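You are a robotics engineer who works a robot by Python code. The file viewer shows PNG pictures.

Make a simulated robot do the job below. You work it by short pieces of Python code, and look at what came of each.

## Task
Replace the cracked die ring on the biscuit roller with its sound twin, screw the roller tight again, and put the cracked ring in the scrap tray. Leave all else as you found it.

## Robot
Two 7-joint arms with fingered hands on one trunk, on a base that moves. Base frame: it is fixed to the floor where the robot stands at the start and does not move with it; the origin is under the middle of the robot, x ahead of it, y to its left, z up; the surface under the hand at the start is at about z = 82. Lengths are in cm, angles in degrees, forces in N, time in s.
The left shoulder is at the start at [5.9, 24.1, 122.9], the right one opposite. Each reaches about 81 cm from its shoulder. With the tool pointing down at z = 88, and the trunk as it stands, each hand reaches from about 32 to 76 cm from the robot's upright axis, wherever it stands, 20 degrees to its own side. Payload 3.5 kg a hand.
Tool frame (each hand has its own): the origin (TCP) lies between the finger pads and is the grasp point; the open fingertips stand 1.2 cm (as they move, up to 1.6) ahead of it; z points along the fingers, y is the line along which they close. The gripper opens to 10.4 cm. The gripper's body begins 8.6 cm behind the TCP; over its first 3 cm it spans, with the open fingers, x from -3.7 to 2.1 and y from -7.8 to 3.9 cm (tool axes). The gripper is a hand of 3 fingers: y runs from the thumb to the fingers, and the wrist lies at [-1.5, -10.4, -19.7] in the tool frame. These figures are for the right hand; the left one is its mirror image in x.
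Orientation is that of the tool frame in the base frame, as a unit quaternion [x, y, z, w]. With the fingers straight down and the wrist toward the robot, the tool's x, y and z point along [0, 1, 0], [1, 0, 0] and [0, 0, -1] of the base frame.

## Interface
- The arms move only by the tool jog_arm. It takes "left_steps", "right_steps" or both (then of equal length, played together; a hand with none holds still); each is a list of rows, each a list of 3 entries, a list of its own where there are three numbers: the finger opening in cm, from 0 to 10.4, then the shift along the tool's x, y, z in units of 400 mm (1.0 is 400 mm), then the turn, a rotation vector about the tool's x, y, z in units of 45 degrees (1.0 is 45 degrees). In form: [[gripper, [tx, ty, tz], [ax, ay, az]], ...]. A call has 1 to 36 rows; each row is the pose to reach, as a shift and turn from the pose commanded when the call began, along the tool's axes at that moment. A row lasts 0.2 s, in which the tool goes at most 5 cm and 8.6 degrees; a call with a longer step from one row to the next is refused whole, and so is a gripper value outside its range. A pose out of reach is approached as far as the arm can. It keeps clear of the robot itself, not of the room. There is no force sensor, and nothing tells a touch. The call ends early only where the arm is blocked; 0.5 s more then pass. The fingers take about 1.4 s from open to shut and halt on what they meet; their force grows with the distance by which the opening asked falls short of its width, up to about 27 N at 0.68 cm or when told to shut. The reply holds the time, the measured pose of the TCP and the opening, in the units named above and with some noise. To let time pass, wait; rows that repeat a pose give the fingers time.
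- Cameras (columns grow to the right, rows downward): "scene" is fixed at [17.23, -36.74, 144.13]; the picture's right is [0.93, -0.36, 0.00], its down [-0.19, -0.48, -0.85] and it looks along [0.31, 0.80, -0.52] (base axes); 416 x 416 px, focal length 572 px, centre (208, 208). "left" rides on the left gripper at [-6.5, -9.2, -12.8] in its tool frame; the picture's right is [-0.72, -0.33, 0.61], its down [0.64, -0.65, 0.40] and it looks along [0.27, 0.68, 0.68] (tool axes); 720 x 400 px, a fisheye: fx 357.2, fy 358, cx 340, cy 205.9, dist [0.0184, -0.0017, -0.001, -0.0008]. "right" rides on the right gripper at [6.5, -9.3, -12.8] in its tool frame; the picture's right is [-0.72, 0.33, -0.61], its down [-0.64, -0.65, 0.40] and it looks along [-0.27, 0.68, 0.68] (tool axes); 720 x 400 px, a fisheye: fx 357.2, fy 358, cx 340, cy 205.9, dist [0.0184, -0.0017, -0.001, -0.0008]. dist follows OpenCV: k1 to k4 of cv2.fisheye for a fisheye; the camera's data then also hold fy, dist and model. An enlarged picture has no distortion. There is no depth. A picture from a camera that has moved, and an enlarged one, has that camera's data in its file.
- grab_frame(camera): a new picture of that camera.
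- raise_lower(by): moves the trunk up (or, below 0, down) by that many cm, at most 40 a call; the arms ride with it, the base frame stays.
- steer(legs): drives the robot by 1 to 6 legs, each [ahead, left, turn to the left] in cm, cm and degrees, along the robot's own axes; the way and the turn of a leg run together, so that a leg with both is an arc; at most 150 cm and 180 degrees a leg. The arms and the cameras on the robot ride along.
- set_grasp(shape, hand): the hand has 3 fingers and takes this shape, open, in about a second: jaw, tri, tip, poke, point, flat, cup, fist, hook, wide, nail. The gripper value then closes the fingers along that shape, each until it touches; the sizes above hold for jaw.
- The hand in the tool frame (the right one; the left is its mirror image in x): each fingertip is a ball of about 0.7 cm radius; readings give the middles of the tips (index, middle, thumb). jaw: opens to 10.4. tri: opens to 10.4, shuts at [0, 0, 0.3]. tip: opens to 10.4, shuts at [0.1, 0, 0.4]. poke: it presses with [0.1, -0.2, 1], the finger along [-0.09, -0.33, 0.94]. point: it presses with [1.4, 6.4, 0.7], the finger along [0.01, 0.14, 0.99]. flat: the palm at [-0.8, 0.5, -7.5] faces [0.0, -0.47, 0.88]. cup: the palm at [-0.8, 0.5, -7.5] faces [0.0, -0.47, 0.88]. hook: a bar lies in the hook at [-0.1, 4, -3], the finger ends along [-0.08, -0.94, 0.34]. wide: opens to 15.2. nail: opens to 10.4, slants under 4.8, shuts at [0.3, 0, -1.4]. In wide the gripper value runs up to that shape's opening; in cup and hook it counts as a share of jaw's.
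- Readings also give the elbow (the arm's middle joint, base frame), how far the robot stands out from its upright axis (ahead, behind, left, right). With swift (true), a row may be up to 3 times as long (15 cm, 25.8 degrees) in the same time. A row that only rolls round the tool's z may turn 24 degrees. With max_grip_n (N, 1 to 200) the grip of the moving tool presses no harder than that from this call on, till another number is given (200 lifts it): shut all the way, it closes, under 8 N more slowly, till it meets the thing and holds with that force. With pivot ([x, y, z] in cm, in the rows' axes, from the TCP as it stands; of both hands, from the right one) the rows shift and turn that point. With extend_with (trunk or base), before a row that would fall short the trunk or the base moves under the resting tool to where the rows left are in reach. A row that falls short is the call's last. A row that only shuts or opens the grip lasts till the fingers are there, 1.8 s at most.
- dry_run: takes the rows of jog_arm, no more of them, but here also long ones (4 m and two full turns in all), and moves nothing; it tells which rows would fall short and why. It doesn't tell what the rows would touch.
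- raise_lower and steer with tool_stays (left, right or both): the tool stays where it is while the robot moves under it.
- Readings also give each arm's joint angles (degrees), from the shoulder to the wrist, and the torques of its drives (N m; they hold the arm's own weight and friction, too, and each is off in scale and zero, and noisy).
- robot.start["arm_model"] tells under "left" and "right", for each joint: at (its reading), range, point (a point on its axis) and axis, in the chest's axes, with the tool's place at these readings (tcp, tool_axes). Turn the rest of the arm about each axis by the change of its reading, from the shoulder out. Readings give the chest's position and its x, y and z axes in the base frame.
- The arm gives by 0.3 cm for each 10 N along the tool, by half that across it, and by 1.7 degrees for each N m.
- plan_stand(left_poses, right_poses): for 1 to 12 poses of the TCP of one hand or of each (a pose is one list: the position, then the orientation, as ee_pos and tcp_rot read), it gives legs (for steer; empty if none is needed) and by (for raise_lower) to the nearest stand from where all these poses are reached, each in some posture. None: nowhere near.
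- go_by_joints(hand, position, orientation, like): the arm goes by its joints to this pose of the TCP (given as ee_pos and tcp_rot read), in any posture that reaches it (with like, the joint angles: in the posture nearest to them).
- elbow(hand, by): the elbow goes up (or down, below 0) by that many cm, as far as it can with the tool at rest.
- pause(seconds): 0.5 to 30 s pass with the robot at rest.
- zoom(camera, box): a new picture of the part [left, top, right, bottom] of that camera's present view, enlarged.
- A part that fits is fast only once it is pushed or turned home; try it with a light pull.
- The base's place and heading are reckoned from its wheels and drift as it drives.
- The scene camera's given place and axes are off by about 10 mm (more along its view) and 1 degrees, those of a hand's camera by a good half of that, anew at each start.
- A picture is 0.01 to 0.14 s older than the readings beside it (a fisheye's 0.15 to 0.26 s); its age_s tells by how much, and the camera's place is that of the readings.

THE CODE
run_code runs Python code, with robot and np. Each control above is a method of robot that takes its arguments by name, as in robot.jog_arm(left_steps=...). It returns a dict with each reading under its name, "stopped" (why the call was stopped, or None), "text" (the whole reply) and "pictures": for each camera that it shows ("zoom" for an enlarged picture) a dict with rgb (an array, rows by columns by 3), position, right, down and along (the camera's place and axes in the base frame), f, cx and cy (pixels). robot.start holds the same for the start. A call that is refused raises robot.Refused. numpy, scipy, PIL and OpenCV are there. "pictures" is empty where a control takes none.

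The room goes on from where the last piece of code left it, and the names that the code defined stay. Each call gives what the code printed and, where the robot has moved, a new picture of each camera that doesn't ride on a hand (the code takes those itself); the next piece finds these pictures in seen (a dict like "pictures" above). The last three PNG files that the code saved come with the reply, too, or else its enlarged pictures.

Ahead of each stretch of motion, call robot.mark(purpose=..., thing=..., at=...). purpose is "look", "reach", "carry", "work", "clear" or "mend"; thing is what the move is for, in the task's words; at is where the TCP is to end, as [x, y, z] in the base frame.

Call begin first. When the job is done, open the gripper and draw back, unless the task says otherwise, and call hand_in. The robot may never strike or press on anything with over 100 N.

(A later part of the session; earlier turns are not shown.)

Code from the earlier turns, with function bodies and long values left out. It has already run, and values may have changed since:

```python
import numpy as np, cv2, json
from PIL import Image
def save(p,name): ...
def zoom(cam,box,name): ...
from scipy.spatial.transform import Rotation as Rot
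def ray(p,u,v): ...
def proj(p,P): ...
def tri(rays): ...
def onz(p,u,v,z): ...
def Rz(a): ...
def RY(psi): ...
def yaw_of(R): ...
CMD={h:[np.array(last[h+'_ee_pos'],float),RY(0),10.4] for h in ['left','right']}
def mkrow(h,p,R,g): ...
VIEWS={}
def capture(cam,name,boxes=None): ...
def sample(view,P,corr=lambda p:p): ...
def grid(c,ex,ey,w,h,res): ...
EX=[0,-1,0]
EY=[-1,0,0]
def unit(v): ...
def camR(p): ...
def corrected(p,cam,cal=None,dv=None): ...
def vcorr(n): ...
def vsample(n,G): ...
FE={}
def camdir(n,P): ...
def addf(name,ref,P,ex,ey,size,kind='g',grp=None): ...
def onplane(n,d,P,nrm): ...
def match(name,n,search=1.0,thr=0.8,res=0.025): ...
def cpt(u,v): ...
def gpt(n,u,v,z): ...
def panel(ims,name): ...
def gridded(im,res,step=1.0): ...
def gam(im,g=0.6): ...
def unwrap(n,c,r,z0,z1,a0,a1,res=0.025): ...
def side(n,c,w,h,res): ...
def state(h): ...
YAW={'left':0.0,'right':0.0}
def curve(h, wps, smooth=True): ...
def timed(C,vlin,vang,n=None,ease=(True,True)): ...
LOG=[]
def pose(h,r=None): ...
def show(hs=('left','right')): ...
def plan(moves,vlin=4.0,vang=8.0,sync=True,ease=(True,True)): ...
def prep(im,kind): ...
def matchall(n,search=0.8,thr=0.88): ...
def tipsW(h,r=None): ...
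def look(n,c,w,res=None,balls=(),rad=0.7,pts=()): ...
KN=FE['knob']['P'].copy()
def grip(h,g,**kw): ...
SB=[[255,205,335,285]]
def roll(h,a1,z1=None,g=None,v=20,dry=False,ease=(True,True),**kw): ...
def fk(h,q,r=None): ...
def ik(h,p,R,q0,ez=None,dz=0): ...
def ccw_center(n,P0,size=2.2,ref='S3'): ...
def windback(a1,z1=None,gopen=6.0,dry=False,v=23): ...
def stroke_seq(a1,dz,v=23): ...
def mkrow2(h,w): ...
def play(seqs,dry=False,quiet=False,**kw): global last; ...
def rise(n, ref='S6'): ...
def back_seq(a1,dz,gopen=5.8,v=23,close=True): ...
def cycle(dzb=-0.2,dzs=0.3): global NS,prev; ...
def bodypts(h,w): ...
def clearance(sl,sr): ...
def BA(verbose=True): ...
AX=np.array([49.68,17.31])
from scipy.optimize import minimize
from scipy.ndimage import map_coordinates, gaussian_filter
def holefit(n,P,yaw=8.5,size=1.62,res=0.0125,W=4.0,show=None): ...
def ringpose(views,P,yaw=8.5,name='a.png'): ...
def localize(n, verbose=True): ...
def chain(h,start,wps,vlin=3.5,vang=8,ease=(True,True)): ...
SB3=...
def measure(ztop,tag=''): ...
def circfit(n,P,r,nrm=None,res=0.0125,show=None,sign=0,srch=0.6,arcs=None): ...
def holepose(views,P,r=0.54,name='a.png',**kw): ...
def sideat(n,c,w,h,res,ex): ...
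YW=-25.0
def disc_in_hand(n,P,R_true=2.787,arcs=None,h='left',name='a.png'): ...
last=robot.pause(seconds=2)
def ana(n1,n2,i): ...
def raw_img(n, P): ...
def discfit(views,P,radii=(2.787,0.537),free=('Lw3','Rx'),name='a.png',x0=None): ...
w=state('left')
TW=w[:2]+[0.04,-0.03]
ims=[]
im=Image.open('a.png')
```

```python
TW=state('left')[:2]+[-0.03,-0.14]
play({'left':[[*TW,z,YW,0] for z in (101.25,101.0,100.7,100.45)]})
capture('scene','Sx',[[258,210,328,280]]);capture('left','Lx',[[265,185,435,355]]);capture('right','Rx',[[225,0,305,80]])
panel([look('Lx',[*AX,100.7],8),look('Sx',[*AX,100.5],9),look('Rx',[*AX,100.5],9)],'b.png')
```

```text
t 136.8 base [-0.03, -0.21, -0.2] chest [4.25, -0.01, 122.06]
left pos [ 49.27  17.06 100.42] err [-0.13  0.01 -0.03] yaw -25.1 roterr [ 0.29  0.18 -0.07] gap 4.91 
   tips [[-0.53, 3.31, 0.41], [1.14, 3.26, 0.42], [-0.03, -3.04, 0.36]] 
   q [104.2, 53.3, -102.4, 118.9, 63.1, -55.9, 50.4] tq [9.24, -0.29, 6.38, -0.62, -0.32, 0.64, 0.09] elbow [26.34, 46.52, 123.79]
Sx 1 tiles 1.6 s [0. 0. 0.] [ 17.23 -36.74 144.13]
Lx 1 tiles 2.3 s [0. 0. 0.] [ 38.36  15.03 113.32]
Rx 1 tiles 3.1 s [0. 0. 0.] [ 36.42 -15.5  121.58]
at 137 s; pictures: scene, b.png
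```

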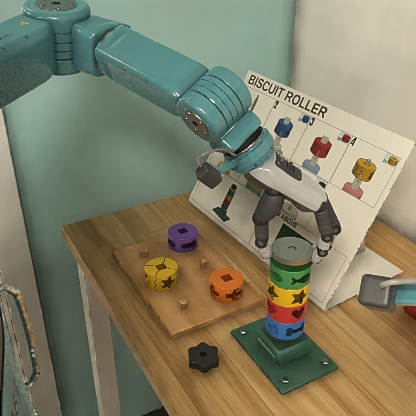

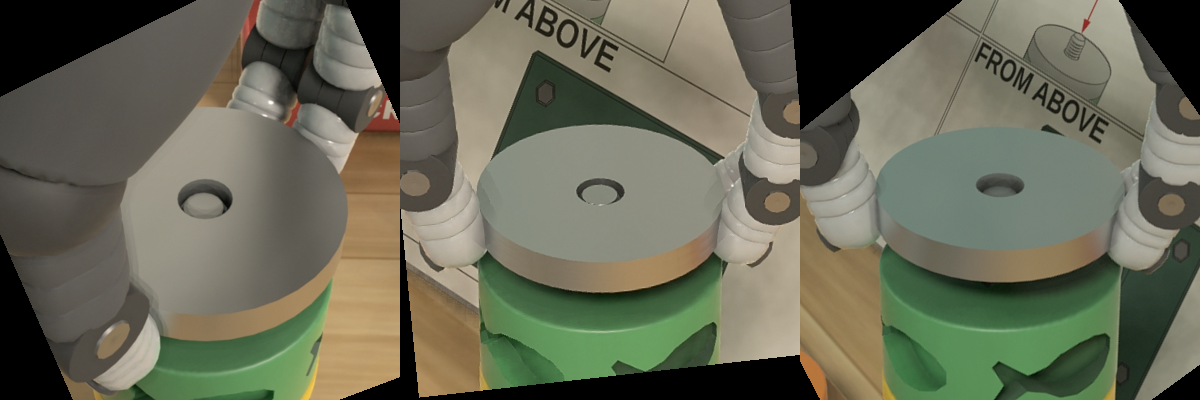

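```python
TW=state('left')[:2]+[0.04,0.0]
play({'left':[[*TW,z,YW,0] for z in (100.1,99.7,99.45)]+[[*TW,99.45,YW,7.2]]})
capture('scene','Sx',[[258,210,328,280],[170,322,240,392]]);capture('right','Rx',[[225,0,305,80],[90,50,170,130]])
panel([gridded(gam(unwrap(n,[*AX,0],2.77,92,102,189,289),0.8),0.025) for n in ['S0','Sx']]+[look('Sx',[*AX,99.5],9)],'b.png')
def knobfit(n,P,show=None,res=0.0175,srch=0.5):
    W=6.5; im=vsample(n,grid(P,EX,EY,W,W,res)); g=np.log(im.astype(np.float32)+8); N=g.shape[0]; a=np.radians(np.arange(0,360,2.))
    def outl(x,e=0):
        r=(2.115+0.235*np.cos(6*(a-np.radians(x[2]))))*x[3]+e; return x[0]+r*np.cos(a),x[1]+r*np.sin(a)
    def score(x,gs,d):
        def f(px,py): return np.stack([map_coordinates(gs[...,k],[(N-1)/2-px/res,(N-1)/2-py/res],order=1,mode='nearest') for k in range(3)],1)
        s=np.tanh(np.linalg.norm(f(*outl(x,d))-f(*outl(x,-d)),axis=1)/0.2).mean()
        h=lambda r:f(x[0]+r*np.cos(a),x[1]+r*np.sin(a))
        return -s-0.6*np.tanh(np.linalg.norm(h(0.54*x[3]+d)-h(0.54*x[3]-d),axis=1)/0.2).mean()
    gs=gaussian_filter(g,(2.5,2.5,0))
    b=min((score([u,v,t,1],gs,0.08),u,v,t) for u in np.arange(-srch,srch+.01,.1) for v in np.arange(-srch,srch+.01,.1) for t in range(0,60,6)); x=np.array([*b[1:],1.0])
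    for sg,d in [(2.5,0.06),(1.2,0.03)]:
        gs=gaussian_filter(g,(sg,sg,0)); s=minimize(score,x,args=(gs,d),method='Nelder-Mead',options=dict(initial_simplex=np.vstack([x,x+np.diag([.03,.03,2,.01])]),xatol=1e-3,fatol=1e-5)); x=s.x
    if show is not None:
        im=gam(im).copy(); px,py=outl(x); cv2.polylines(im,[(np.stack([(N-1)/2-py/res,(N-1)/2-px/res],1)*16).astype(np.int32)],True,(255,0,255),1,cv2.LINE_AA,4); show.append(im)
    return np.array(P,float)+[x[0],x[1],0],(x[2]+30)%60,x[3],-s.fun
def knobpose(views,P,name='a.png'):
    rays=[];ims=[];vs=[]
    for n in views:
        c,v,s,sc=knobfit(n,P,ims); o=vcorr(n)(VIEWS[n]['full'])['position']; rays.append((o,unit(c-o))); vs.append(v); print('  ',n,c,'valley',round(v,1),'scale',round(s,3),'score',round(sc,2))
    panel(ims,name)
    if len(rays)>1:
        Q,e=tri(rays); print('   tri',Q,e); return Q,vs
    return c,vs
Q,vs=knobpose(['Sx','Rx'],[37.9,19.0,84.1])
knobpose(['S1','L1','R0'],FE['knob']['P'],name='c.png')
```

```text
t 138.7 base [-0.03, -0.21, -0.2] chest [4.24, -0.01, 122.06]
left pos [49.44 17.14 99.38] err [ 0.    0.09 -0.07] yaw -25.1 roterr [ 0.29  0.18 -0.07] gap 6.89 
   tips [[-0.63, 4.32, 0.37], [1.04, 4.26, 0.4], [-0.01, -4.29, 0.24]] 
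   q [102.8, 53.3, -102.8, 118.6, 61.4, -55.0, 50.9] tq [9.08, -0.16, 5.92, -0.41, -0.21, 0.42, 0.03] elbow [26.46, 46.61, 123.15]
Sx 2 tiles 1.3 s [0. 0. 0.] [ 17.23 -36.74 144.13]
Rx 2 tiles 3.5 s [0. 0. 0.] [ 36.41 -15.5  121.59]
   Sx [37.74 18.96 84.1 ] valley 43.2 scale 1.032 score 1.51
   Rx [37.74 18.97 84.1 ] valley 43.8 scale 1.028 score 1.49
   tri [37.74 18.96 84.1 ] [0.01 0.01]
   S1 [ 49.66  17.29 101.82] valley 8.2 scale 1.022 score 1.39
   L1 [ 49.66  17.31 101.82] valley 8.9 scale 1.025 score 1.57
   R0 [ 49.67  17.32 101.82] valley 8.4 scale 1.023 score 1.5
   tri [ 49.67  17.31 101.81] [0.01 0.   0.01]
at 139 s; pictures: scene, b.png, a.png, c.png
```

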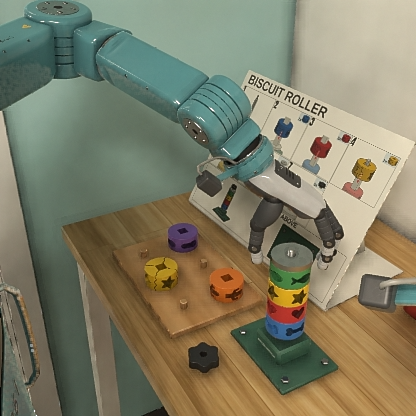

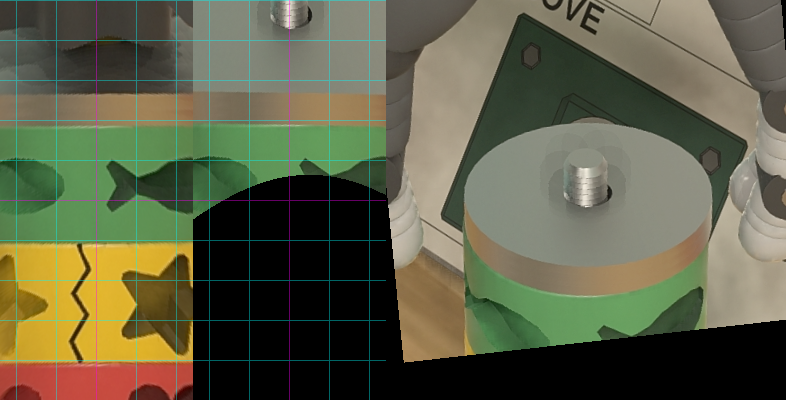

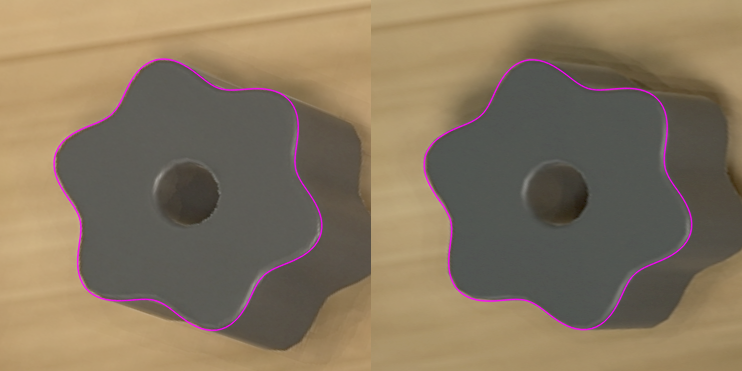

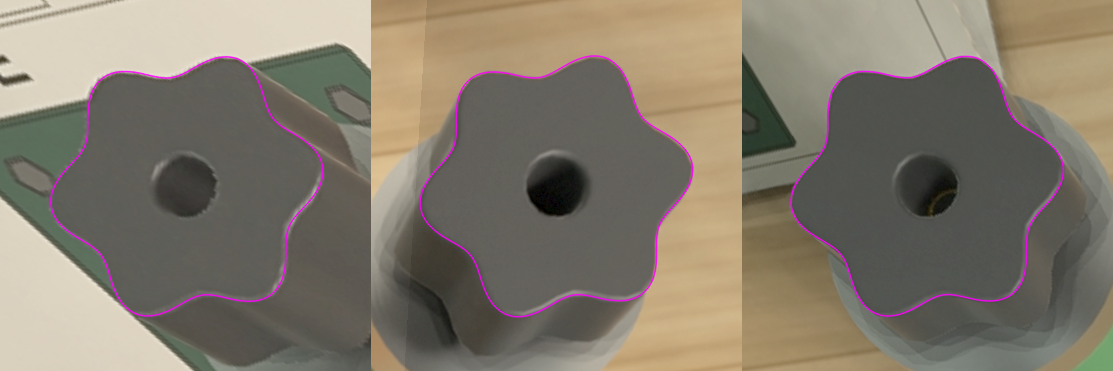

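```python
w0=state('left'); YK=41.8; GK=np.array([37.97,19.02])
sl=chain('left',w0,[[49.2,17.2,103.2,-20,7.0],[44.0,18.2,104.0,15,6.4],[39.6,18.9,97.5,38,6.2],[*GK,89.5,YK,6.2],[*GK,83.87,YK,6.2]],3.2)
print(np.array(sl))
if play({'left':sl},dry=True):
    robot.mark(purpose='reach',thing='knob of the roller',at=[37.87,19.05,83.85])
    play({'left':sl})
    capture('left','Lx',[[265,185,435,355]]);capture('scene','Sx',[[160,315,250,405]]);capture('right','Rx',[[90,50,170,130]])
    T=tipsW('left')
    panel([look('Lx',[*GK,84],9,balls=T),look('Sx',[*GK,84],9,balls=T),look('Rx',[*GK,84],9,balls=T)],'b.png')
    knobpose(['Lx'],[37.74,18.96,84.1])
```

```text
[[ 49.4   17.09 100.71 -23.77   7.14]
 [ 49.22  17.19 103.16 -20.3    7.01]
 [ 48.44  17.42 103.59 -12.42   6.82]
 [ 47.3   17.64 103.82  -4.53   6.67]
 [ 46.    17.86 103.94   3.36   6.55]
 [ 44.64  18.09 103.99  11.24   6.44]
 [ 43.3   18.32 103.72  19.13   6.36]
 [ 41.92  18.56 102.16  27.02   6.28]
 [ 40.47  18.79  99.58  34.56   6.22]
 [ 39.31  18.92  96.65  38.77   6.2 ]
 [ 38.49  18.99  93.61  40.72   6.2 ]
 [ 38.01  19.02  90.49  41.72   6.2 ]
 [ 37.97  19.02  87.34  41.8    6.2 ]
 [ 37.97  19.02  84.97  41.8    6.2 ]
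 [ 37.97  19.02  83.87  41.8    6.2 ]]
15 rows: every row is in reach
t 142.1 base [-0.03, -0.21, -0.2] chest [4.23, -0.02, 121.72]
left pos [37.84 19.04 83.81] err [-0.13  0.02 -0.06] yaw 41.8 roterr [-0.1   0.05  0.04] gap 6.16 
   tips [[-0.6, 3.87, 0.37], [1.12, 3.72, 0.45], [0.03, -3.92, 0.34]] 
   q [87.0, 32.8, -121.2, 127.2, 38.9, -98.6, 147.5] tq [8.31, 0.81, 3.87, 0.93, -0.3, -0.49, 0.01] elbow [32.24, 38.17, 115.48]
Lx 1 tiles 3.2 s [0. 0. 0.] [35.35  8.06 96.7 ]
Sx 1 tiles 0.9 s [0. 0. 0.] [ 17.23 -36.74 144.13]
Rx 1 tiles 2.8 s [0. 0. 0.] [ 36.41 -15.5  121.59]
   Lx [37.65 18.56 84.1 ] valley 43.1 scale 1.003 score 1.37
at 142 s; pictures: scene, b.png, a.png
```

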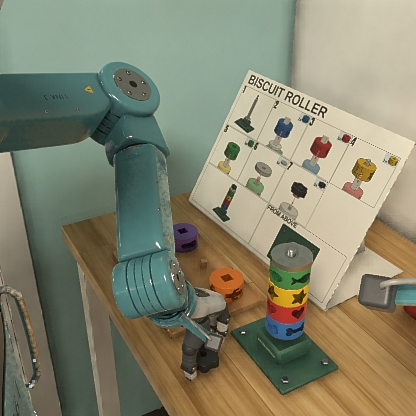

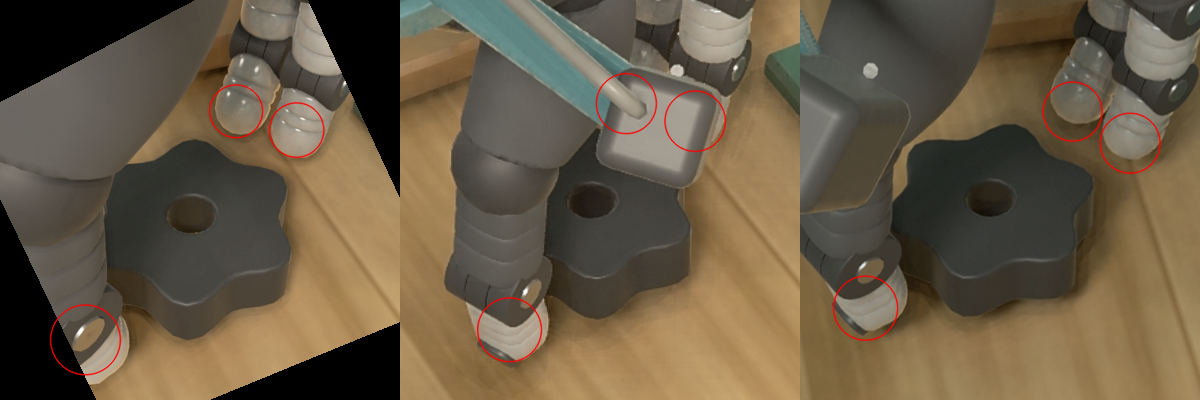

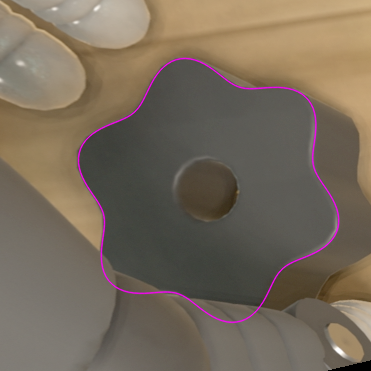

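```python
play({'left':[[*GK,83.67,YK,5.8],[*GK,83.67,YK,0]]},max_grip_n=200)
if 2.7<last['left_finger_gap']<4.0:
    w0=state('left')
    sl=chain('left',w0,[[*GK,88,YK+1,0],[38.8,18.9,97.0,48,0],[43.5,18.2,104.0,54,0],[48.5,17.5,104.4,57.5,0],[49.80,17.42,103.3,58,0]],3.0)
    print(np.array(sl))
    if play({'left':sl},dry=True):
        robot.mark(purpose='carry',thing='knob of the roller (onto the stud)',at=[49.75,17.4,102.3])
        play({'left':sl})
        capture('left','Lx');capture('scene','Sx',[[255,200,335,280]]);capture('right','Rx',[[225,0,305,80],[200,0,340,140],[140,0,280,140],[170,80,310,220],[300,0,440,140]])
        localize('Lx');localize('Rx')
        T=tipsW('left')
        panel([look('Lx',[*AX,103],9,balls=T),side('Sx',[*AX,101],8,8,0.02),side('Rx',[*AX,101],8,8,0.02)],'b.png')
        Q,vs=knobpose(['Lx','Sx','Rx'],[*AX,103.5])
```

```text
t 143.8 base [-0.03, -0.21, -0.2] chest [4.23, -0.02, 121.72]
left pos [37.91 19.1  83.71] err [-0.06  0.08  0.04] yaw 41.7 roterr [-0.15 -0.06 -0.06] gap 3.7 
   tips [[-0.62, 2.41, 0.38], [1.1, 2.4, 0.36], [0.05, -2.6, 0.22]] 
   q [86.8, 32.7, -121.3, 126.8, 38.6, -98.3, 147.4] tq [8.23, 0.38, 4.04, 0.76, -0.29, -0.63, 0.07] elbow [32.41, 38.52, 115.66]
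[[ 37.97  19.02  84.8   41.97   0.  ]
 [ 37.97  19.02  87.05  42.51   0.  ]
 [ 38.01  19.01  89.86  43.54   0.  ]
 [ 38.21  18.99  92.67  45.08   0.  ]
 [ 38.55  18.94  95.47  46.92   0.  ]
 [ 39.11  18.85  98.22  48.83   0.  ]
 [ 40.24  18.68 100.79  50.56   0.  ]
 [ 41.9   18.44 103.04  52.42   0.  ]
 [ 44.39  18.06 104.13  54.78   0.  ]
 [ 47.16  17.65 104.36  56.77   0.  ]
 [ 49.16  17.45 104.05  57.78   0.  ]
 [ 49.8   17.42 103.3   58.     0.  ]]
12 rows: every row is in reach
t 146.7 base [-0.03, -0.21, -0.2] chest [4.26, 0.03, 121.75]
left pos [ 49.81  17.35 103.36] err [ 0.01 -0.07  0.06] yaw 58.1 roterr [0.   0.   0.06] gap 3.36 
   tips [[-0.62, 2.41, 0.38], [1.1, 2.4, 0.36], [0.05, -2.6, 0.22]] 
   q [117.0, 25.2, -111.6, 105.8, 78.2, -99.5, 134.8] tq [10.33, 0.63, 4.91, -1.26, -0.42, -0.48, 0.11] elbow [33.3, 34.74, 130.37]
Lx 15 tiles 23.0 s [0. 0. 0.] [ 50.52   6.08 116.24]
Sx 1 tiles 0.7 s [0. 0. 0.] [ 17.23 -36.74 144.13]
Rx 5 tiles 11.0 s [0. 0. 0.] [ 36.42 -15.5  121.59]
Lx 23 features
Lx 30 features [-0.06 -0.19  0.51 -0.1   0.11  0.06] median 0.012
Rx 9 features
Rx 8 features [-0.1  -0.08  0.04 -0.02  0.07 -0.05] median 0.009
   Lx [ 49.64  17.6  103.5 ] valley 58.5 scale 1.034 score 1.24
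   Sx [ 49.92  17.61 103.5 ] valley 59.0 scale 1.024 score 0.89
   Rx [ 49.74  16.75 103.5 ] valley 33.9 scale 1.008 score 0.71
   tri [ 49.81  17.42 103.46] [0.23 0.15 0.33]
at 147 s; pictures: scene, b.png, a.png
```

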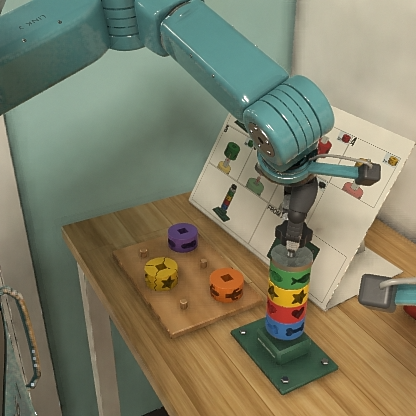

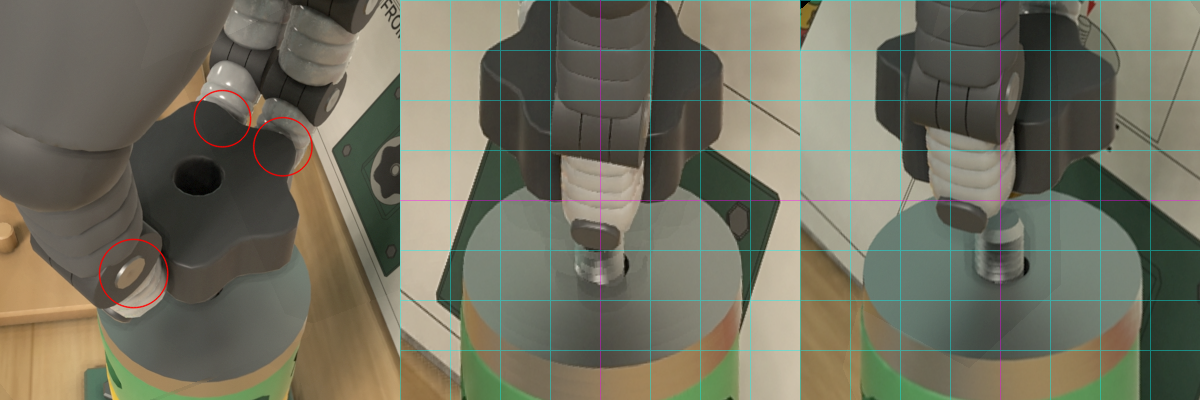

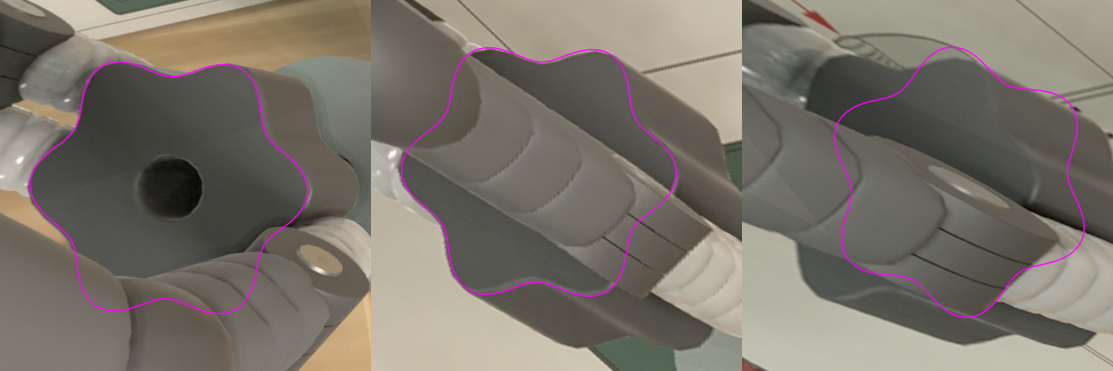

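```python
KT=state('left')[:2]+[0.0,-0.03]
play({'left':[[*KT,z,58,0] for z in (102.9,102.5,102.2,101.95)]})
capture('left','Lx',[[265,185,435,355]]);capture('scene','Sx',SB);capture('right','Rx',[[225,0,305,80]])
print(rise('Sx'))
panel([look('Lx',[*AX,102],9),side('Sx',[*AX,101],8,8,0.02),side('Rx',[*AX,101],8,8,0.02)],'b.png')
Q,vs=knobpose(['Lx','Sx'],[*AX,102.45])
```

```text
t 147.9 base [-0.03, -0.21, -0.2] chest [4.31, 0.03, 122.14]
left pos [ 49.6   17.35 102.06] err [-0.2  -0.04  0.11] yaw 58.1 roterr [-0.14 -0.08  0.06] gap 3.35 
   tips [[-0.62, 2.41, 0.38], [1.15, 2.34, 0.29], [-0.06, -2.66, 0.25]] 
   q [115.3, 24.9, -113.1, 105.8, 76.7, -97.9, 136.0] tq [9.31, 0.86, 3.79, -1.49, -0.33, -0.57, -0.07] elbow [33.35, 34.31, 130.01]
Lx 1 tiles 3.1 s [0. 0. 0.] [ 50.44   6.03 114.87]
Sx 1 tiles 0.9 s [0. 0. 0.] [ 17.23 -36.74 144.13]
Rx 1 tiles 2.2 s [0. 0. 0.] [ 36.39 -15.52 121.6 ]
[(0.487, 0.025, 0.94), (0.512, 0.013, 0.99)]
   Lx [ 49.59  17.3  102.45] valley 59.2 scale 0.993 score 1.23
   Sx [ 49.19  17.31 102.45] valley 39.5 scale 1.047 score 0.65
   tri [ 49.55  17.83 101.96] [0.07 0.07]
at 148 s; pictures: scene, b.png, a.png
```

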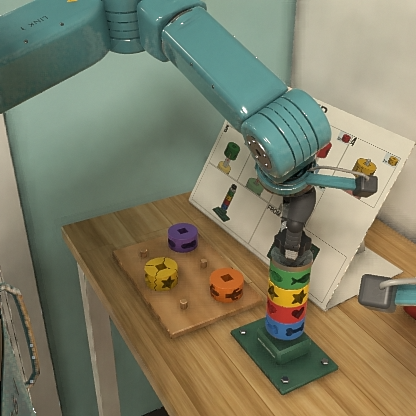

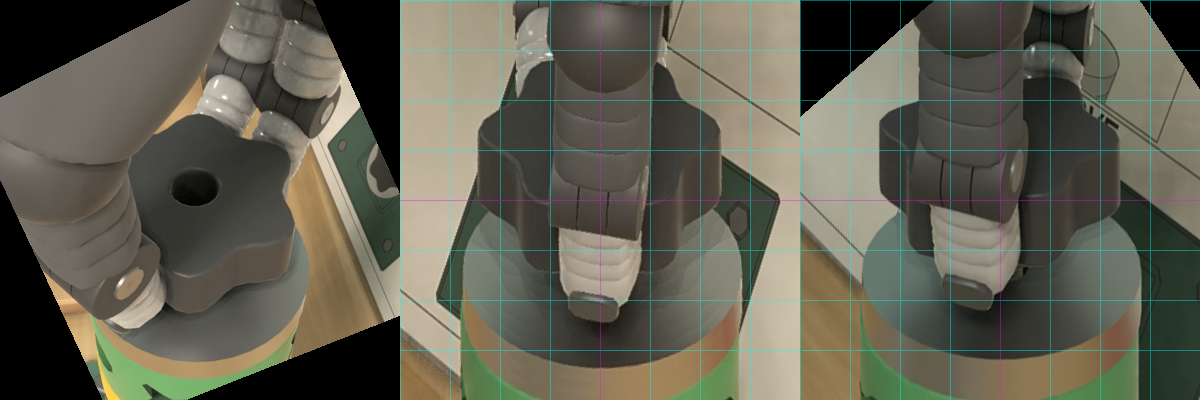

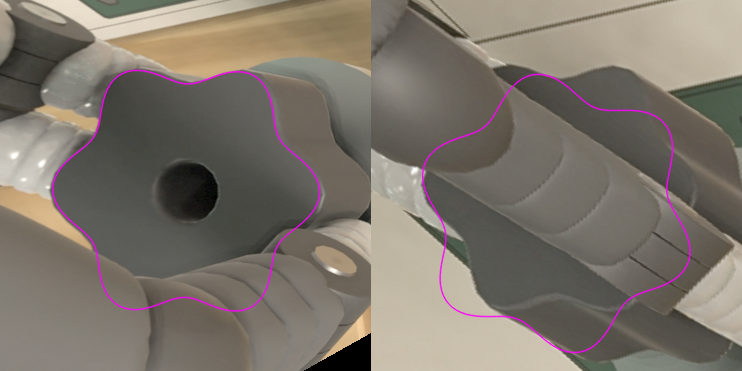

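```python
def knobtop(n='Sy'):
    capture('scene',n,SB); c,m=ccw_center(n,KN); return c[2]-101.87,c,m
print('ref',ccw_center('S0',KN))
def tight_seq(a1,dz,v=23,xy=None):
    seq=stroke_seq(a1,dz,v)
    if xy is not None:
        seq=[[xy[0],xy[1],*w[2:]] for w in seq]
    return seq
seq=tight_seq(-182,-0.1,xy=[49.76,17.35])
if play({'left':seq},dry=True):
    robot.mark(purpose='work',thing='knob of the roller (screw on)',at=[49.7,17.3,101.9])
    play({'left':seq})
    print(knobtop())
    capture('left','Lx',[[265,185,435,355]])
    Q,vs=knobpose(['Lx','Sy'],[*AX,102.33])
```

```text
ref (array([ 49.67,  17.31, 101.87]), 0.9842719435691833)
12 rows: every row is in reach
t 150.9 base [-0.03, -0.21, -0.2] chest [4.29, -0.01, 121.87]
left pos [ 49.53  17.26 102.  ] err [-0.23 -0.09  0.15] yaw 178.2 roterr [0.   0.16 0.22] gap 3.29 
   tips [[-0.62, 2.41, 0.38], [1.08, 2.53, 0.38], [0.13, -2.53, 0.35]] 
   q [100.9, 15.8, -100.0, 52.4, 120.8, -115.8, -141.5] tq [12.24, -0.09, 3.32, -1.17, -0.15, 0.08, -0.13] elbow [35.9, 29.28, 123.34]
Sy 1 tiles 2.6 s [0. 0. 0.] [ 17.23 -36.74 144.13]
(np.float64(0.49046140317896914), array([ 49.67,  17.31, 102.36]), 0.9853194952011108)
Lx 1 tiles 3.3 s [0. 0. 0.] [ 59.27  23.44 114.7 ]
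   Lx [ 49.86  16.99 102.33] valley 59.4 scale 0.991 score 1.29
   Sy [ 49.65  17.28 102.33] valley 58.7 scale 1.033 score 1.46
   tri [ 49.72  17.09 102.36] [0.17 0.17]
at 151 s; pictures: scene, a.png
```

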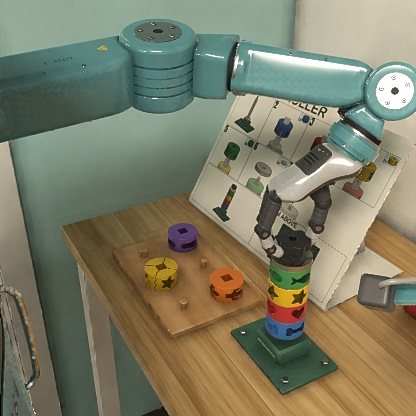

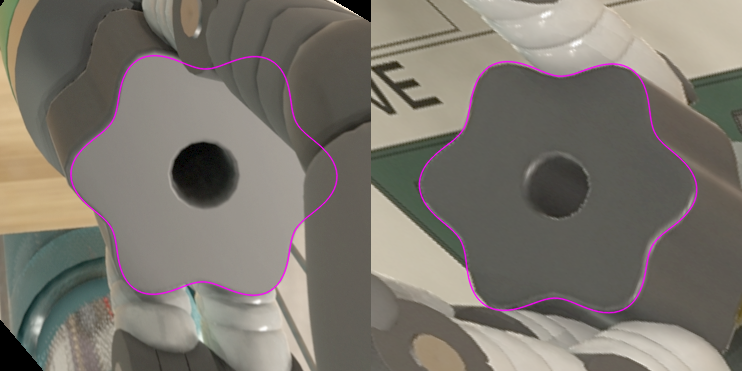

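```python
hgt=0.49
def tcycle(dzb=0.02,dzs=-0.12,a0=58,a1=-182):
    global hgt
    seq=back_seq(a0,dzb)
    if not play({'left':seq},dry=True): return False
    robot.mark(purpose='reach',thing='knob of the roller (next stroke)',at=list(map(float,seq[-1][:3])))
    r=play({'left':seq},quiet=True)
    print('  grip',r['left_finger_gap'],r['left_fingertips'],r['left_ee_pos'])
    if r['stopped'] or not 2.8<r['left_finger_gap']<3.9: return False
    seq=stroke_seq(a1,dzs)
    if not play({'left':seq},dry=True): return False
    robot.mark(purpose='work',thing='knob of the roller (screw on)',at=list(map(float,seq[-1][:3])))
    r=play({'left':seq},quiet=True)
    h,c,m=knobtop(); print('height',round(h,3),c,round(m,2),'pos',r['left_ee_pos'],'yaw',round(yaw_of(pose('left')[1]),1),'cmd',CMD['left'][0],r['left_joint torques'])
    ok=abs(hgt-h-0.1)<0.035 and not r['stopped']; hgt=h
    return ok
for i in range(4):
    ok=tcycle()
    if not ok: break
print(ok)
Q,vs=knobpose(['Sy'],[*AX,101.82+hgt])
```

```text
14 rows: every row is in reach
  grip 3.23 [[-0.62, 2.41, 0.38], [1.06, 2.4, 0.3], [-0.04, -2.63, 0.26]] [49.7, 17.43, 101.81]
12 rows: every row is in reach
Sy 1 tiles 1.1 s [0. 0. 0.] [ 17.23 -36.74 144.13]
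height 0.394 [ 49.67  17.31 102.26] 0.99 pos [49.49, 17.33, 101.75] yaw 178.1 cmd [ 49.76  17.35 101.75] [12.9, 1.24, 3.43, -1.55, -0.34, -0.57, 0.07]
14 rows: every row is in reach
  grip 3.67 [[-0.62, 2.41, 0.38], [1.03, 2.34, 0.3], [-0.06, -2.73, 0.38]] [49.67, 17.43, 101.72]
12 rows: every row is in reach
Sy 1 tiles 1.0 s [0. 0. 0.] [ 17.23 -36.74 144.13]
height 0.29 [ 49.68  17.31 102.16] 0.99 pos [49.53, 17.21, 101.84] yaw 178.1 cmd [ 49.76  17.35 101.65] [11.66, 1.23, 2.88, -1.63, -0.67, -0.44, 0.08]
14 rows: every row is in reach
  grip 3.3 [[-0.59, 2.34, 0.36], [1.18, 2.42, 0.41], [0.03, -2.54, 0.29]] [49.78, 17.21, 101.52]
12 rows: every row is in reach
Sy 1 tiles 1.0 s [0. 0. 0.] [ 17.23 -36.74 144.13]
height 0.192 [ 49.68  17.31 102.06] 0.99 pos [49.67, 17.37, 101.61] yaw 178.1 cmd [ 49.76  17.35 101.55] [13.08, 0.99, 3.68, -1.5, -0.3, -0.34, 0.0]
14 rows: every row is in reach
  grip 3.63 [[-0.57, 2.41, 0.41], [1.05, 2.38, 0.42], [0.14, -2.73, 0.22]] [49.72, 17.36, 101.59]
12 rows: every row is in reach
Sy 1 tiles 1.2 s [0. 0. 0.] [ 17.23 -36.74 144.13]
height 0.094 [ 49.68  17.31 101.96] 0.99 pos [49.66, 17.24, 101.59] yaw 177.7 cmd [ 49.76  17.35 101.45] [12.5, 0.5, 3.48, -1.61, -0.38, -0.2, -0.03]
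True
   Sy [ 49.68  17.35 101.91] valley 59.0 scale 1.022 score 1.37
at 186 s; pictures: scene, a.png
```

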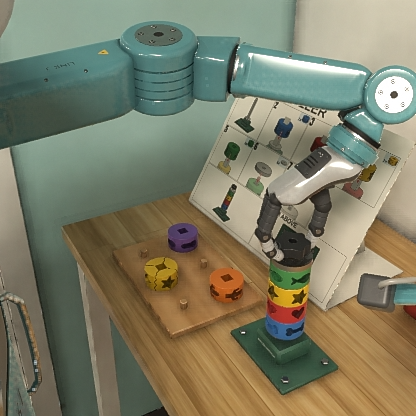

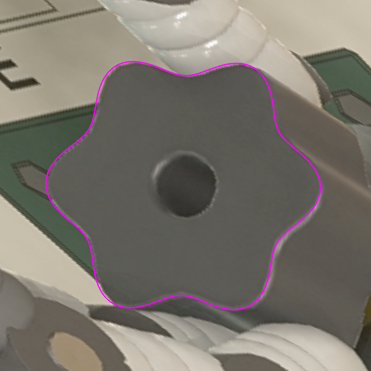

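```python
ok=tcycle(dzb=0.03,dzs=-0.08,a1=-158)
def kstate():
    capture('scene','Sy',SB); c,m=ccw_center('Sy',KN); q,v,s,sc=knobfit('Sy',[*AX,101.82+max(c[2]-101.87,0)],srch=0.1)
    print('   height',round(c[2]-101.87,3),'valley',round(v,1),'score',round(sc,2),'hand yaw',round(yaw_of(pose('left')[1]),1),'cmd',YAW['left'],'tq',last['left_joint torques'],'tips',last['left_fingertips']); return v
kstate()
w=state('left')
play({'left':[[*w[:3],a,0] for a in (-164,-170,-174)]},quiet=True); kstate()
```

```text
14 rows: every row is in reach
  grip 3.45 [[-0.65, 2.43, 0.41], [1.06, 2.39, 0.26], [0.02, -2.56, 0.35]] [49.65, 17.35, 101.44]
11 rows: every row is in reach
Sy 1 tiles 1.1 s [0. 0. 0.] [ 17.23 -36.74 144.13]
height -0.0 [ 49.69  17.31 101.87] 0.86 pos [49.55, 17.21, 101.46] yaw -157.8 cmd [ 49.76  17.35 101.4 ] [12.84, 0.84, 4.03, -1.49, -0.3, -0.1, -0.11]
Sy 1 tiles 0.4 s [0. 0. 0.] [ 17.23 -36.74 144.13]
   height -0.0 valley 20.6 score 1.23 hand yaw -157.8 cmd -158.0 tq [12.84, 0.84, 4.03, -1.49, -0.3, -0.1, -0.11] tips [[-0.63, 2.43, 0.36], [1.1, 2.47, 0.37], [0.13, -2.48, 0.29]]
Sy 1 tiles 2.4 s [0. 0. 0.] [ 17.23 -36.74 144.13]
   height -0.005 valley 5.9 score 1.42 hand yaw -174.0 cmd -174.0 tq [12.64, 0.98, 3.08, -1.24, -0.44, -0.53, -0.05] tips [[-0.63, 2.43, 0.36], [1.1, 2.47, 0.37], [0.13, -2.48, 0.29]]
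at 195 s; pictures: scene, 766_zoom.png, 768_zoom.png, 771_zoom.png
```

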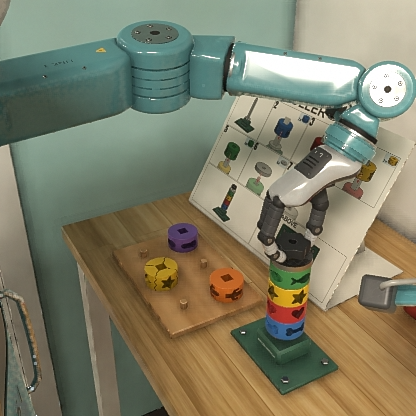

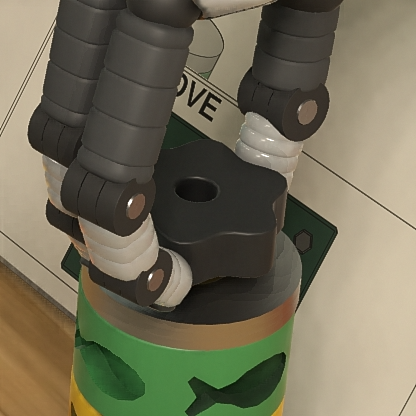

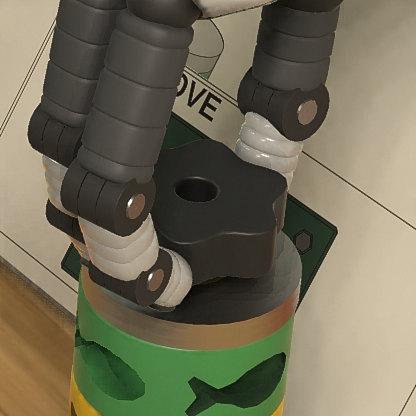

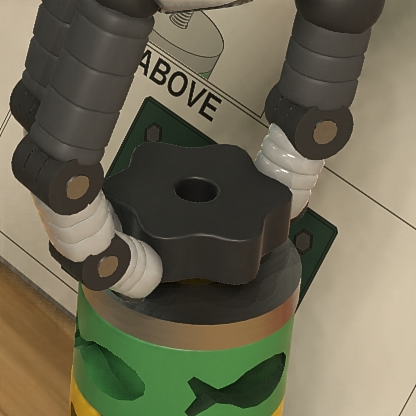

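```python
w=state('left')
play({'left':[[*w[:3],a,0] for a in (-178,-182,-184)]}); kstate()
panel([look('Sy',[*AX,100.8],8),look('S0',[*AX,100.8],8)],'a.png')
```

```text
t 196.2 base [-0.03, -0.21, -0.2] chest [4.34, -0.17, 121.71]
left pos [ 49.54  17.2  101.46] err [-0.22 -0.15  0.06] yaw 176.0 roterr [-0.32  0.01  0.03] gap 3.24 
   tips [[-0.63, 2.43, 0.36], [1.1, 2.47, 0.37], [0.01, -2.54, 0.28]] 
   q [102.8, 15.3, -104.7, 53.1, 123.5, -114.0, -144.4] tq [13.57, 0.9, 3.53, -1.4, -0.31, -0.19, -0.1] elbow [35.89, 29.17, 123.77]
Sy 1 tiles 0.9 s [0. 0. 0.] [ 17.23 -36.74 144.13]
   height -0.005 valley 56.8 score 1.39 hand yaw 176.0 cmd -184.0 tq [13.57, 0.9, 3.53, -1.4, -0.31, -0.19, -0.1] tips [[-0.63, 2.43, 0.36], [1.1, 2.47, 0.37], [0.01, -2.54, 0.28]]
at 196 s; pictures: scene, a.png
```

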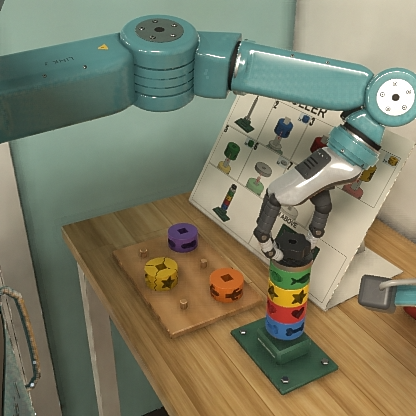

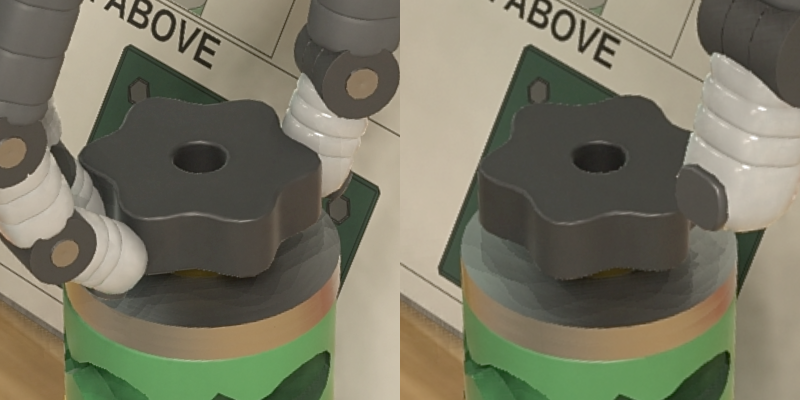

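```python
seq=back_seq(-64,0.05)
robot.mark(purpose='reach',thing='knob of the roller (last stroke)',at=list(map(float,seq[-1][:3])))
play({'left':seq},quiet=True); v0=kstate()
robot.mark(purpose='work',thing='knob of the roller (tighten)',at=list(map(float,seq[-1][:3])))
for i in range(4):
    w=state('left')
    r=play({'left':[[*w[:3],w[3]-a,0] for a in (5,10,12)]},quiet=True); v=kstate()
    d=((v0-v+30)%60)-30; v0=v; print('knob turned',round(d,1))
    if d<8 or r['stopped']: break
panel([look('Sy',[*AX,100.8],8),look('S0',[*AX,100.8],8)],'a.png')
```

```text
Sy 1 tiles 1.8 s [0. 0. 0.] [ 17.23 -36.74 144.13]
   height -0.005 valley 55.3 score 1.43 hand yaw -64.1 cmd -64.0 tq [9.7, -0.73, 5.43, -1.17, 0.1, -0.11, 0.06] tips [[-0.51, 2.5, 0.34], [1.08, 2.47, 0.25], [0.01, -2.54, 0.28]]
Sy 1 tiles 1.0 s [0. 0. 0.] [ 17.23 -36.74 144.13]
   height -0.002 valley 48.3 score 1.29 hand yaw -75.7 cmd -76.0 tq [9.24, -1.03, 5.91, -0.75, 0.3, 0.0, -0.12] tips [[-0.51, 2.5, 0.34], [1.08, 2.47, 0.25], [-0.24, -2.43, 0.36]]
knob turned 6.9
at 202 s; pictures: scene, a.png
```

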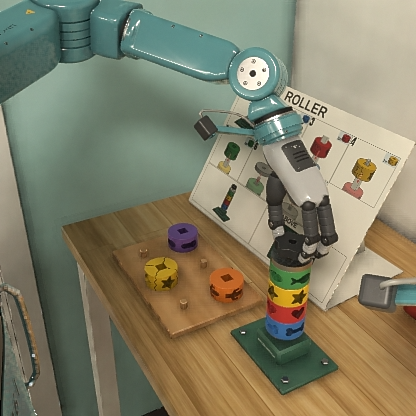

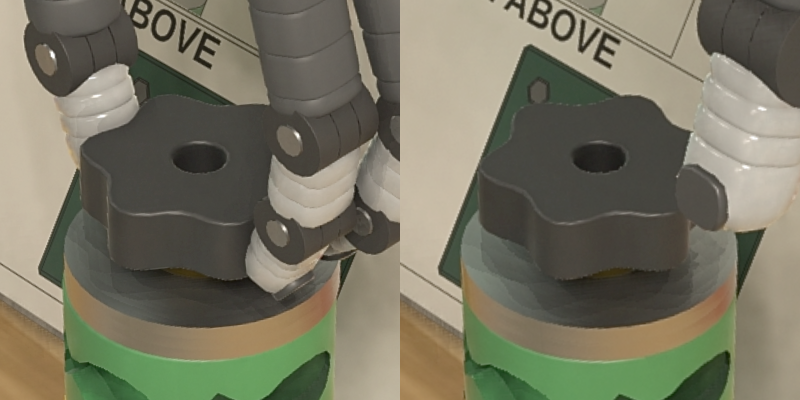

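```python
w=state('left')
r=play({'left':[[*w[:3],w[3]-a,0] for a in (4,8,10)]}); v=kstate(); print('knob turned',round(((v0-v+30)%60)-30,1)); v0=v
capture('left','Lx',[[265,185,435,355]])
panel([look('Sy',[*AX,100.8],8),look('Lx',[*AX,101.5],8)],'a.png')
```

```text
t 202.8 base [-0.03, -0.21, -0.2] chest [4.13, -0.12, 122.08]
left pos [ 49.77  17.22 101.34] err [ 0.01 -0.13 -0.11] yaw -85.9 roterr [-0.11 -0.    0.13] gap 3.25 
   tips [[-0.61, 2.53, 0.38], [1.03, 2.5, 0.39], [-0.16, -2.49, 0.32]] 
   q [107.4, 47.5, -106.9, 91.8, 127.0, -55.8, -54.7] tq [9.75, -0.8, 6.02, -0.81, 0.31, -0.05, -0.15] elbow [28.44, 44.43, 125.25]
Sy 1 tiles 1.0 s [0. 0. 0.] [ 17.23 -36.74 144.13]
   height -0.009 valley 35.1 score 1.2 hand yaw -85.9 cmd -86.0 tq [9.75, -0.8, 6.02, -0.81, 0.31, -0.05, -0.15] tips [[-0.61, 2.53, 0.38], [1.03, 2.5, 0.39], [-0.16, -2.49, 0.32]]
knob turned 13.2
Lx 1 tiles 3.3 s [0. 0. 0.] [ 42.73  26.16 114.13]
at 203 s; pictures: scene, a.png
```

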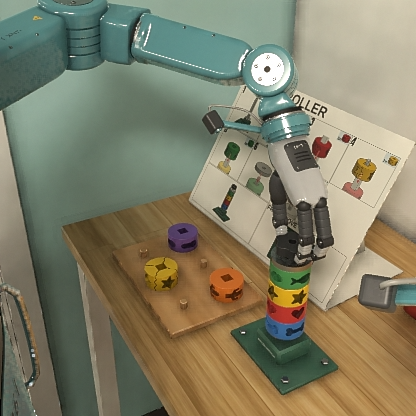

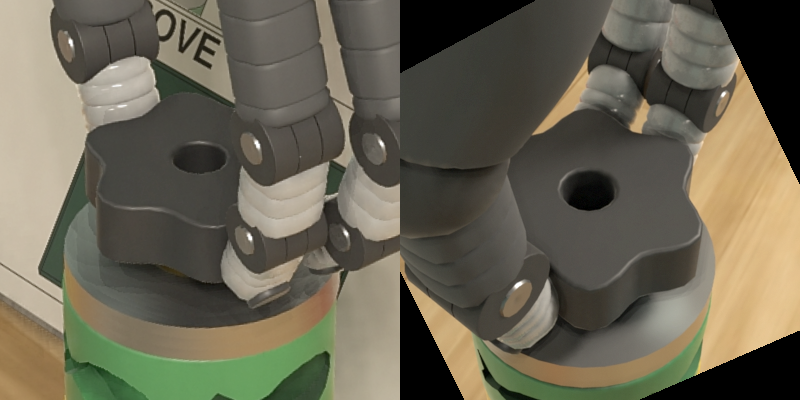

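```python
def lag():
    capture('left','Lx',[[265,185,435,355]]); ims=[]; q,v,s,sc=knobfit('Lx',[*AX,101.8],ims,srch=0.4)
    y=yaw_of(pose('left')[1]); d=((v-YAW['left']+30)%60)-30
    print('   valley',round(v,1),'score',round(sc,2),'lag to cmd',round(d,1),'hand yaw',round(y,1),'tq',last['left_joint torques'],'tips',last['left_fingertips']); return d,ims[0]
d0,im0=lag(); ims=[im0]
for i in range(3):
    w=state('left')
    r=play({'left':[[*w[:3],w[3]-a,0] for a in (6,12,15)]},quiet=True); d,im=lag(); ims.append(im)
    if d-d0>5 or r['stopped']: break
panel(ims,'a.png')
```

```text
Lx 1 tiles 1.2 s [0. 0. 0.] [ 42.73  26.16 114.13]
   valley 36.8 score 1.36 lag to cmd 2.8 hand yaw -85.9 tq [9.75, -0.8, 6.02, -0.81, 0.31, -0.05, -0.15] tips [[-0.61, 2.53, 0.38], [1.03, 2.5, 0.39], [-0.16, -2.49, 0.32]]
Lx 1 tiles 2.3 s [0. 0. 0.] [ 45.29  27.56 114.1 ]
   valley 21.6 score 1.38 lag to cmd 2.6 hand yaw -100.6 tq [10.27, -0.27, 5.53, -0.63, 0.42, -0.83, -0.08] tips [[-0.61, 2.53, 0.38], [1.03, 2.5, 0.39], [-0.16, -2.49, 0.32]]
Lx 1 tiles 3.1 s [0. 0. 0.] [ 48.04  28.55 114.1 ]
   valley 8.4 score 1.3 lag to cmd 4.4 hand yaw -115.8 tq [11.12, 0.31, 4.78, -0.79, 0.27, -1.11, -0.05] tips [[-0.61, 2.53, 0.38], [1.03, 2.5, 0.39], [0.06, -2.49, 0.13]]
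Lx 1 tiles 2.3 s [0. 0. 0.] [ 50.97  28.48 114.19]
   valley 51.3 score 1.28 lag to cmd 2.3 hand yaw -130.9 tq [11.81, 0.65, 4.96, -1.08, 0.05, -0.96, -0.18] tips [[-0.61, 2.53, 0.38], [1.03, 2.5, 0.39], [0.06, -2.49, 0.13]]
at 206 s; pictures: scene, a.png
```

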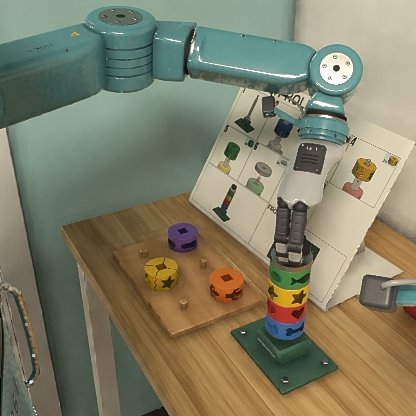

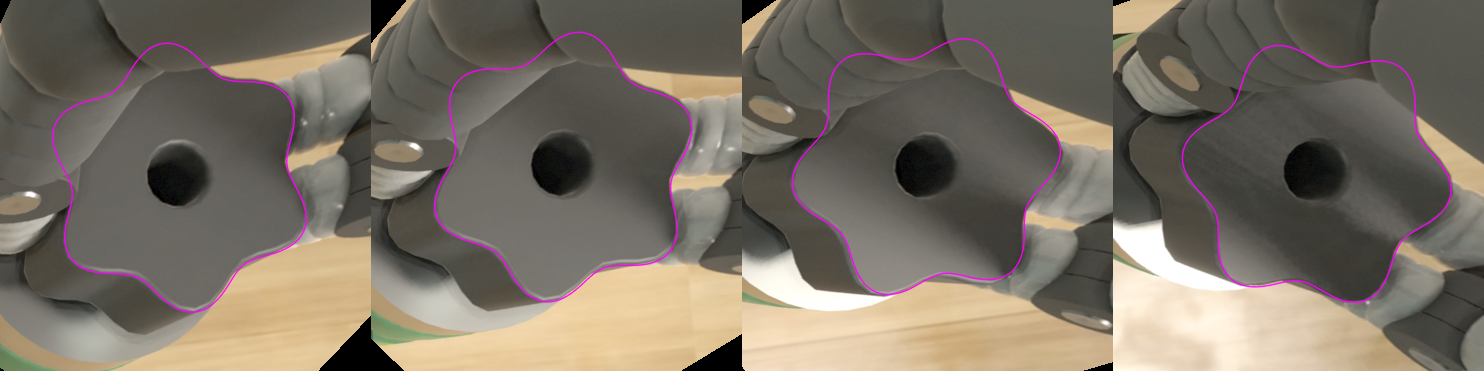

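```python
capture('scene','Sz',[[255,205,335,285],[250,260,330,340],[262,225,310,275]])
def stackshift(n,ref='S0'):
    out=[]
    for z,nm in [(99.3,'washer'),(97.4,'green'),(95.9,'g/y'),(91.4,'red'),(88.4,'blue')]:
        T=prep(unwrap(ref,[*AX,0],2.77,z-0.8,z+0.8,200,280,0.01),'g'); S=prep(unwrap(n,[*AX,0],2.77,z-1.1,z+1.1,194,286,0.01),'g')
        m=cv2.matchTemplate(S,T,cv2.TM_CCOEFF_NORMED); _,mx,_,(j,i)=cv2.minMaxLoc(m)
        out.append((nm,round(-(i-(m.shape[0]-1)/2)*0.01,3),round((j-(m.shape[1]-1)/2)*0.01/2.77*57.3,1),round(mx,2)))
    return out
print(stackshift('Sz'))
panel([look('Sz',[*AX,100.5],7,0.0125),look('S0',[*AX,100.5],7,0.0125)],'a.png')
print([ (r['clock'],r['left_joint torques'][6]) for r in LOG[:22]])
print([ (r['clock'],r['left_joint torques'][6]) for r in LOG[-24:]])
```

```text
Sz 3 tiles 2.1 s [0. 0. 0.] [ 17.23 -36.74 144.13]
[('washer', -0.02, 1.0, 0.97), ('green', -0.0, -1.2, 0.99), ('g/y', -0.02, -1.0, 0.89), ('red', -0.0, -1.0, 1.0), ('blue', -0.01, -0.2, 0.99)]
[(2.5, 0.1), (5.2, 0.11), (7.2, 0.09), (8.7, -0.01), (10.5, -0.02), (13.1, -0.28), (16.3, 0.09), (19.7, 0.03), (22.7, 0.03), (28.6, 0.03), (31.6, -0.1), (37.4, 0.06), (40.5, -0.07), (40.8, -0.19), (46.7, 0.0), (49.8, 0.21), (55.7, -0.02), (58.8, -0.11), (64.8, -0.02), (67.8, -0.07), (68.5, -0.02), (71.8, 0.04)]
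[(138.7, 0.03), (142.1, 0.01), (143.8, 0.07), (146.7, 0.11), (147.9, -0.07), (150.9, -0.13), (156.9, 0.05), (159.8, 0.07), (165.3, 0.13), (168.3, 0.08), (174.2, -0.04), (177.1, 0.0), (182.6, 0.14), (185.7, -0.03), (191.7, -0.04), (194.4, -0.11), (195.3, -0.05), (196.2, -0.1), (200.9, 0.06), (201.9, -0.12), (202.8, -0.15), (203.6, -0.08), (204.7, -0.05), (205.7, -0.18)]
at 206 s; pictures: a.png
```

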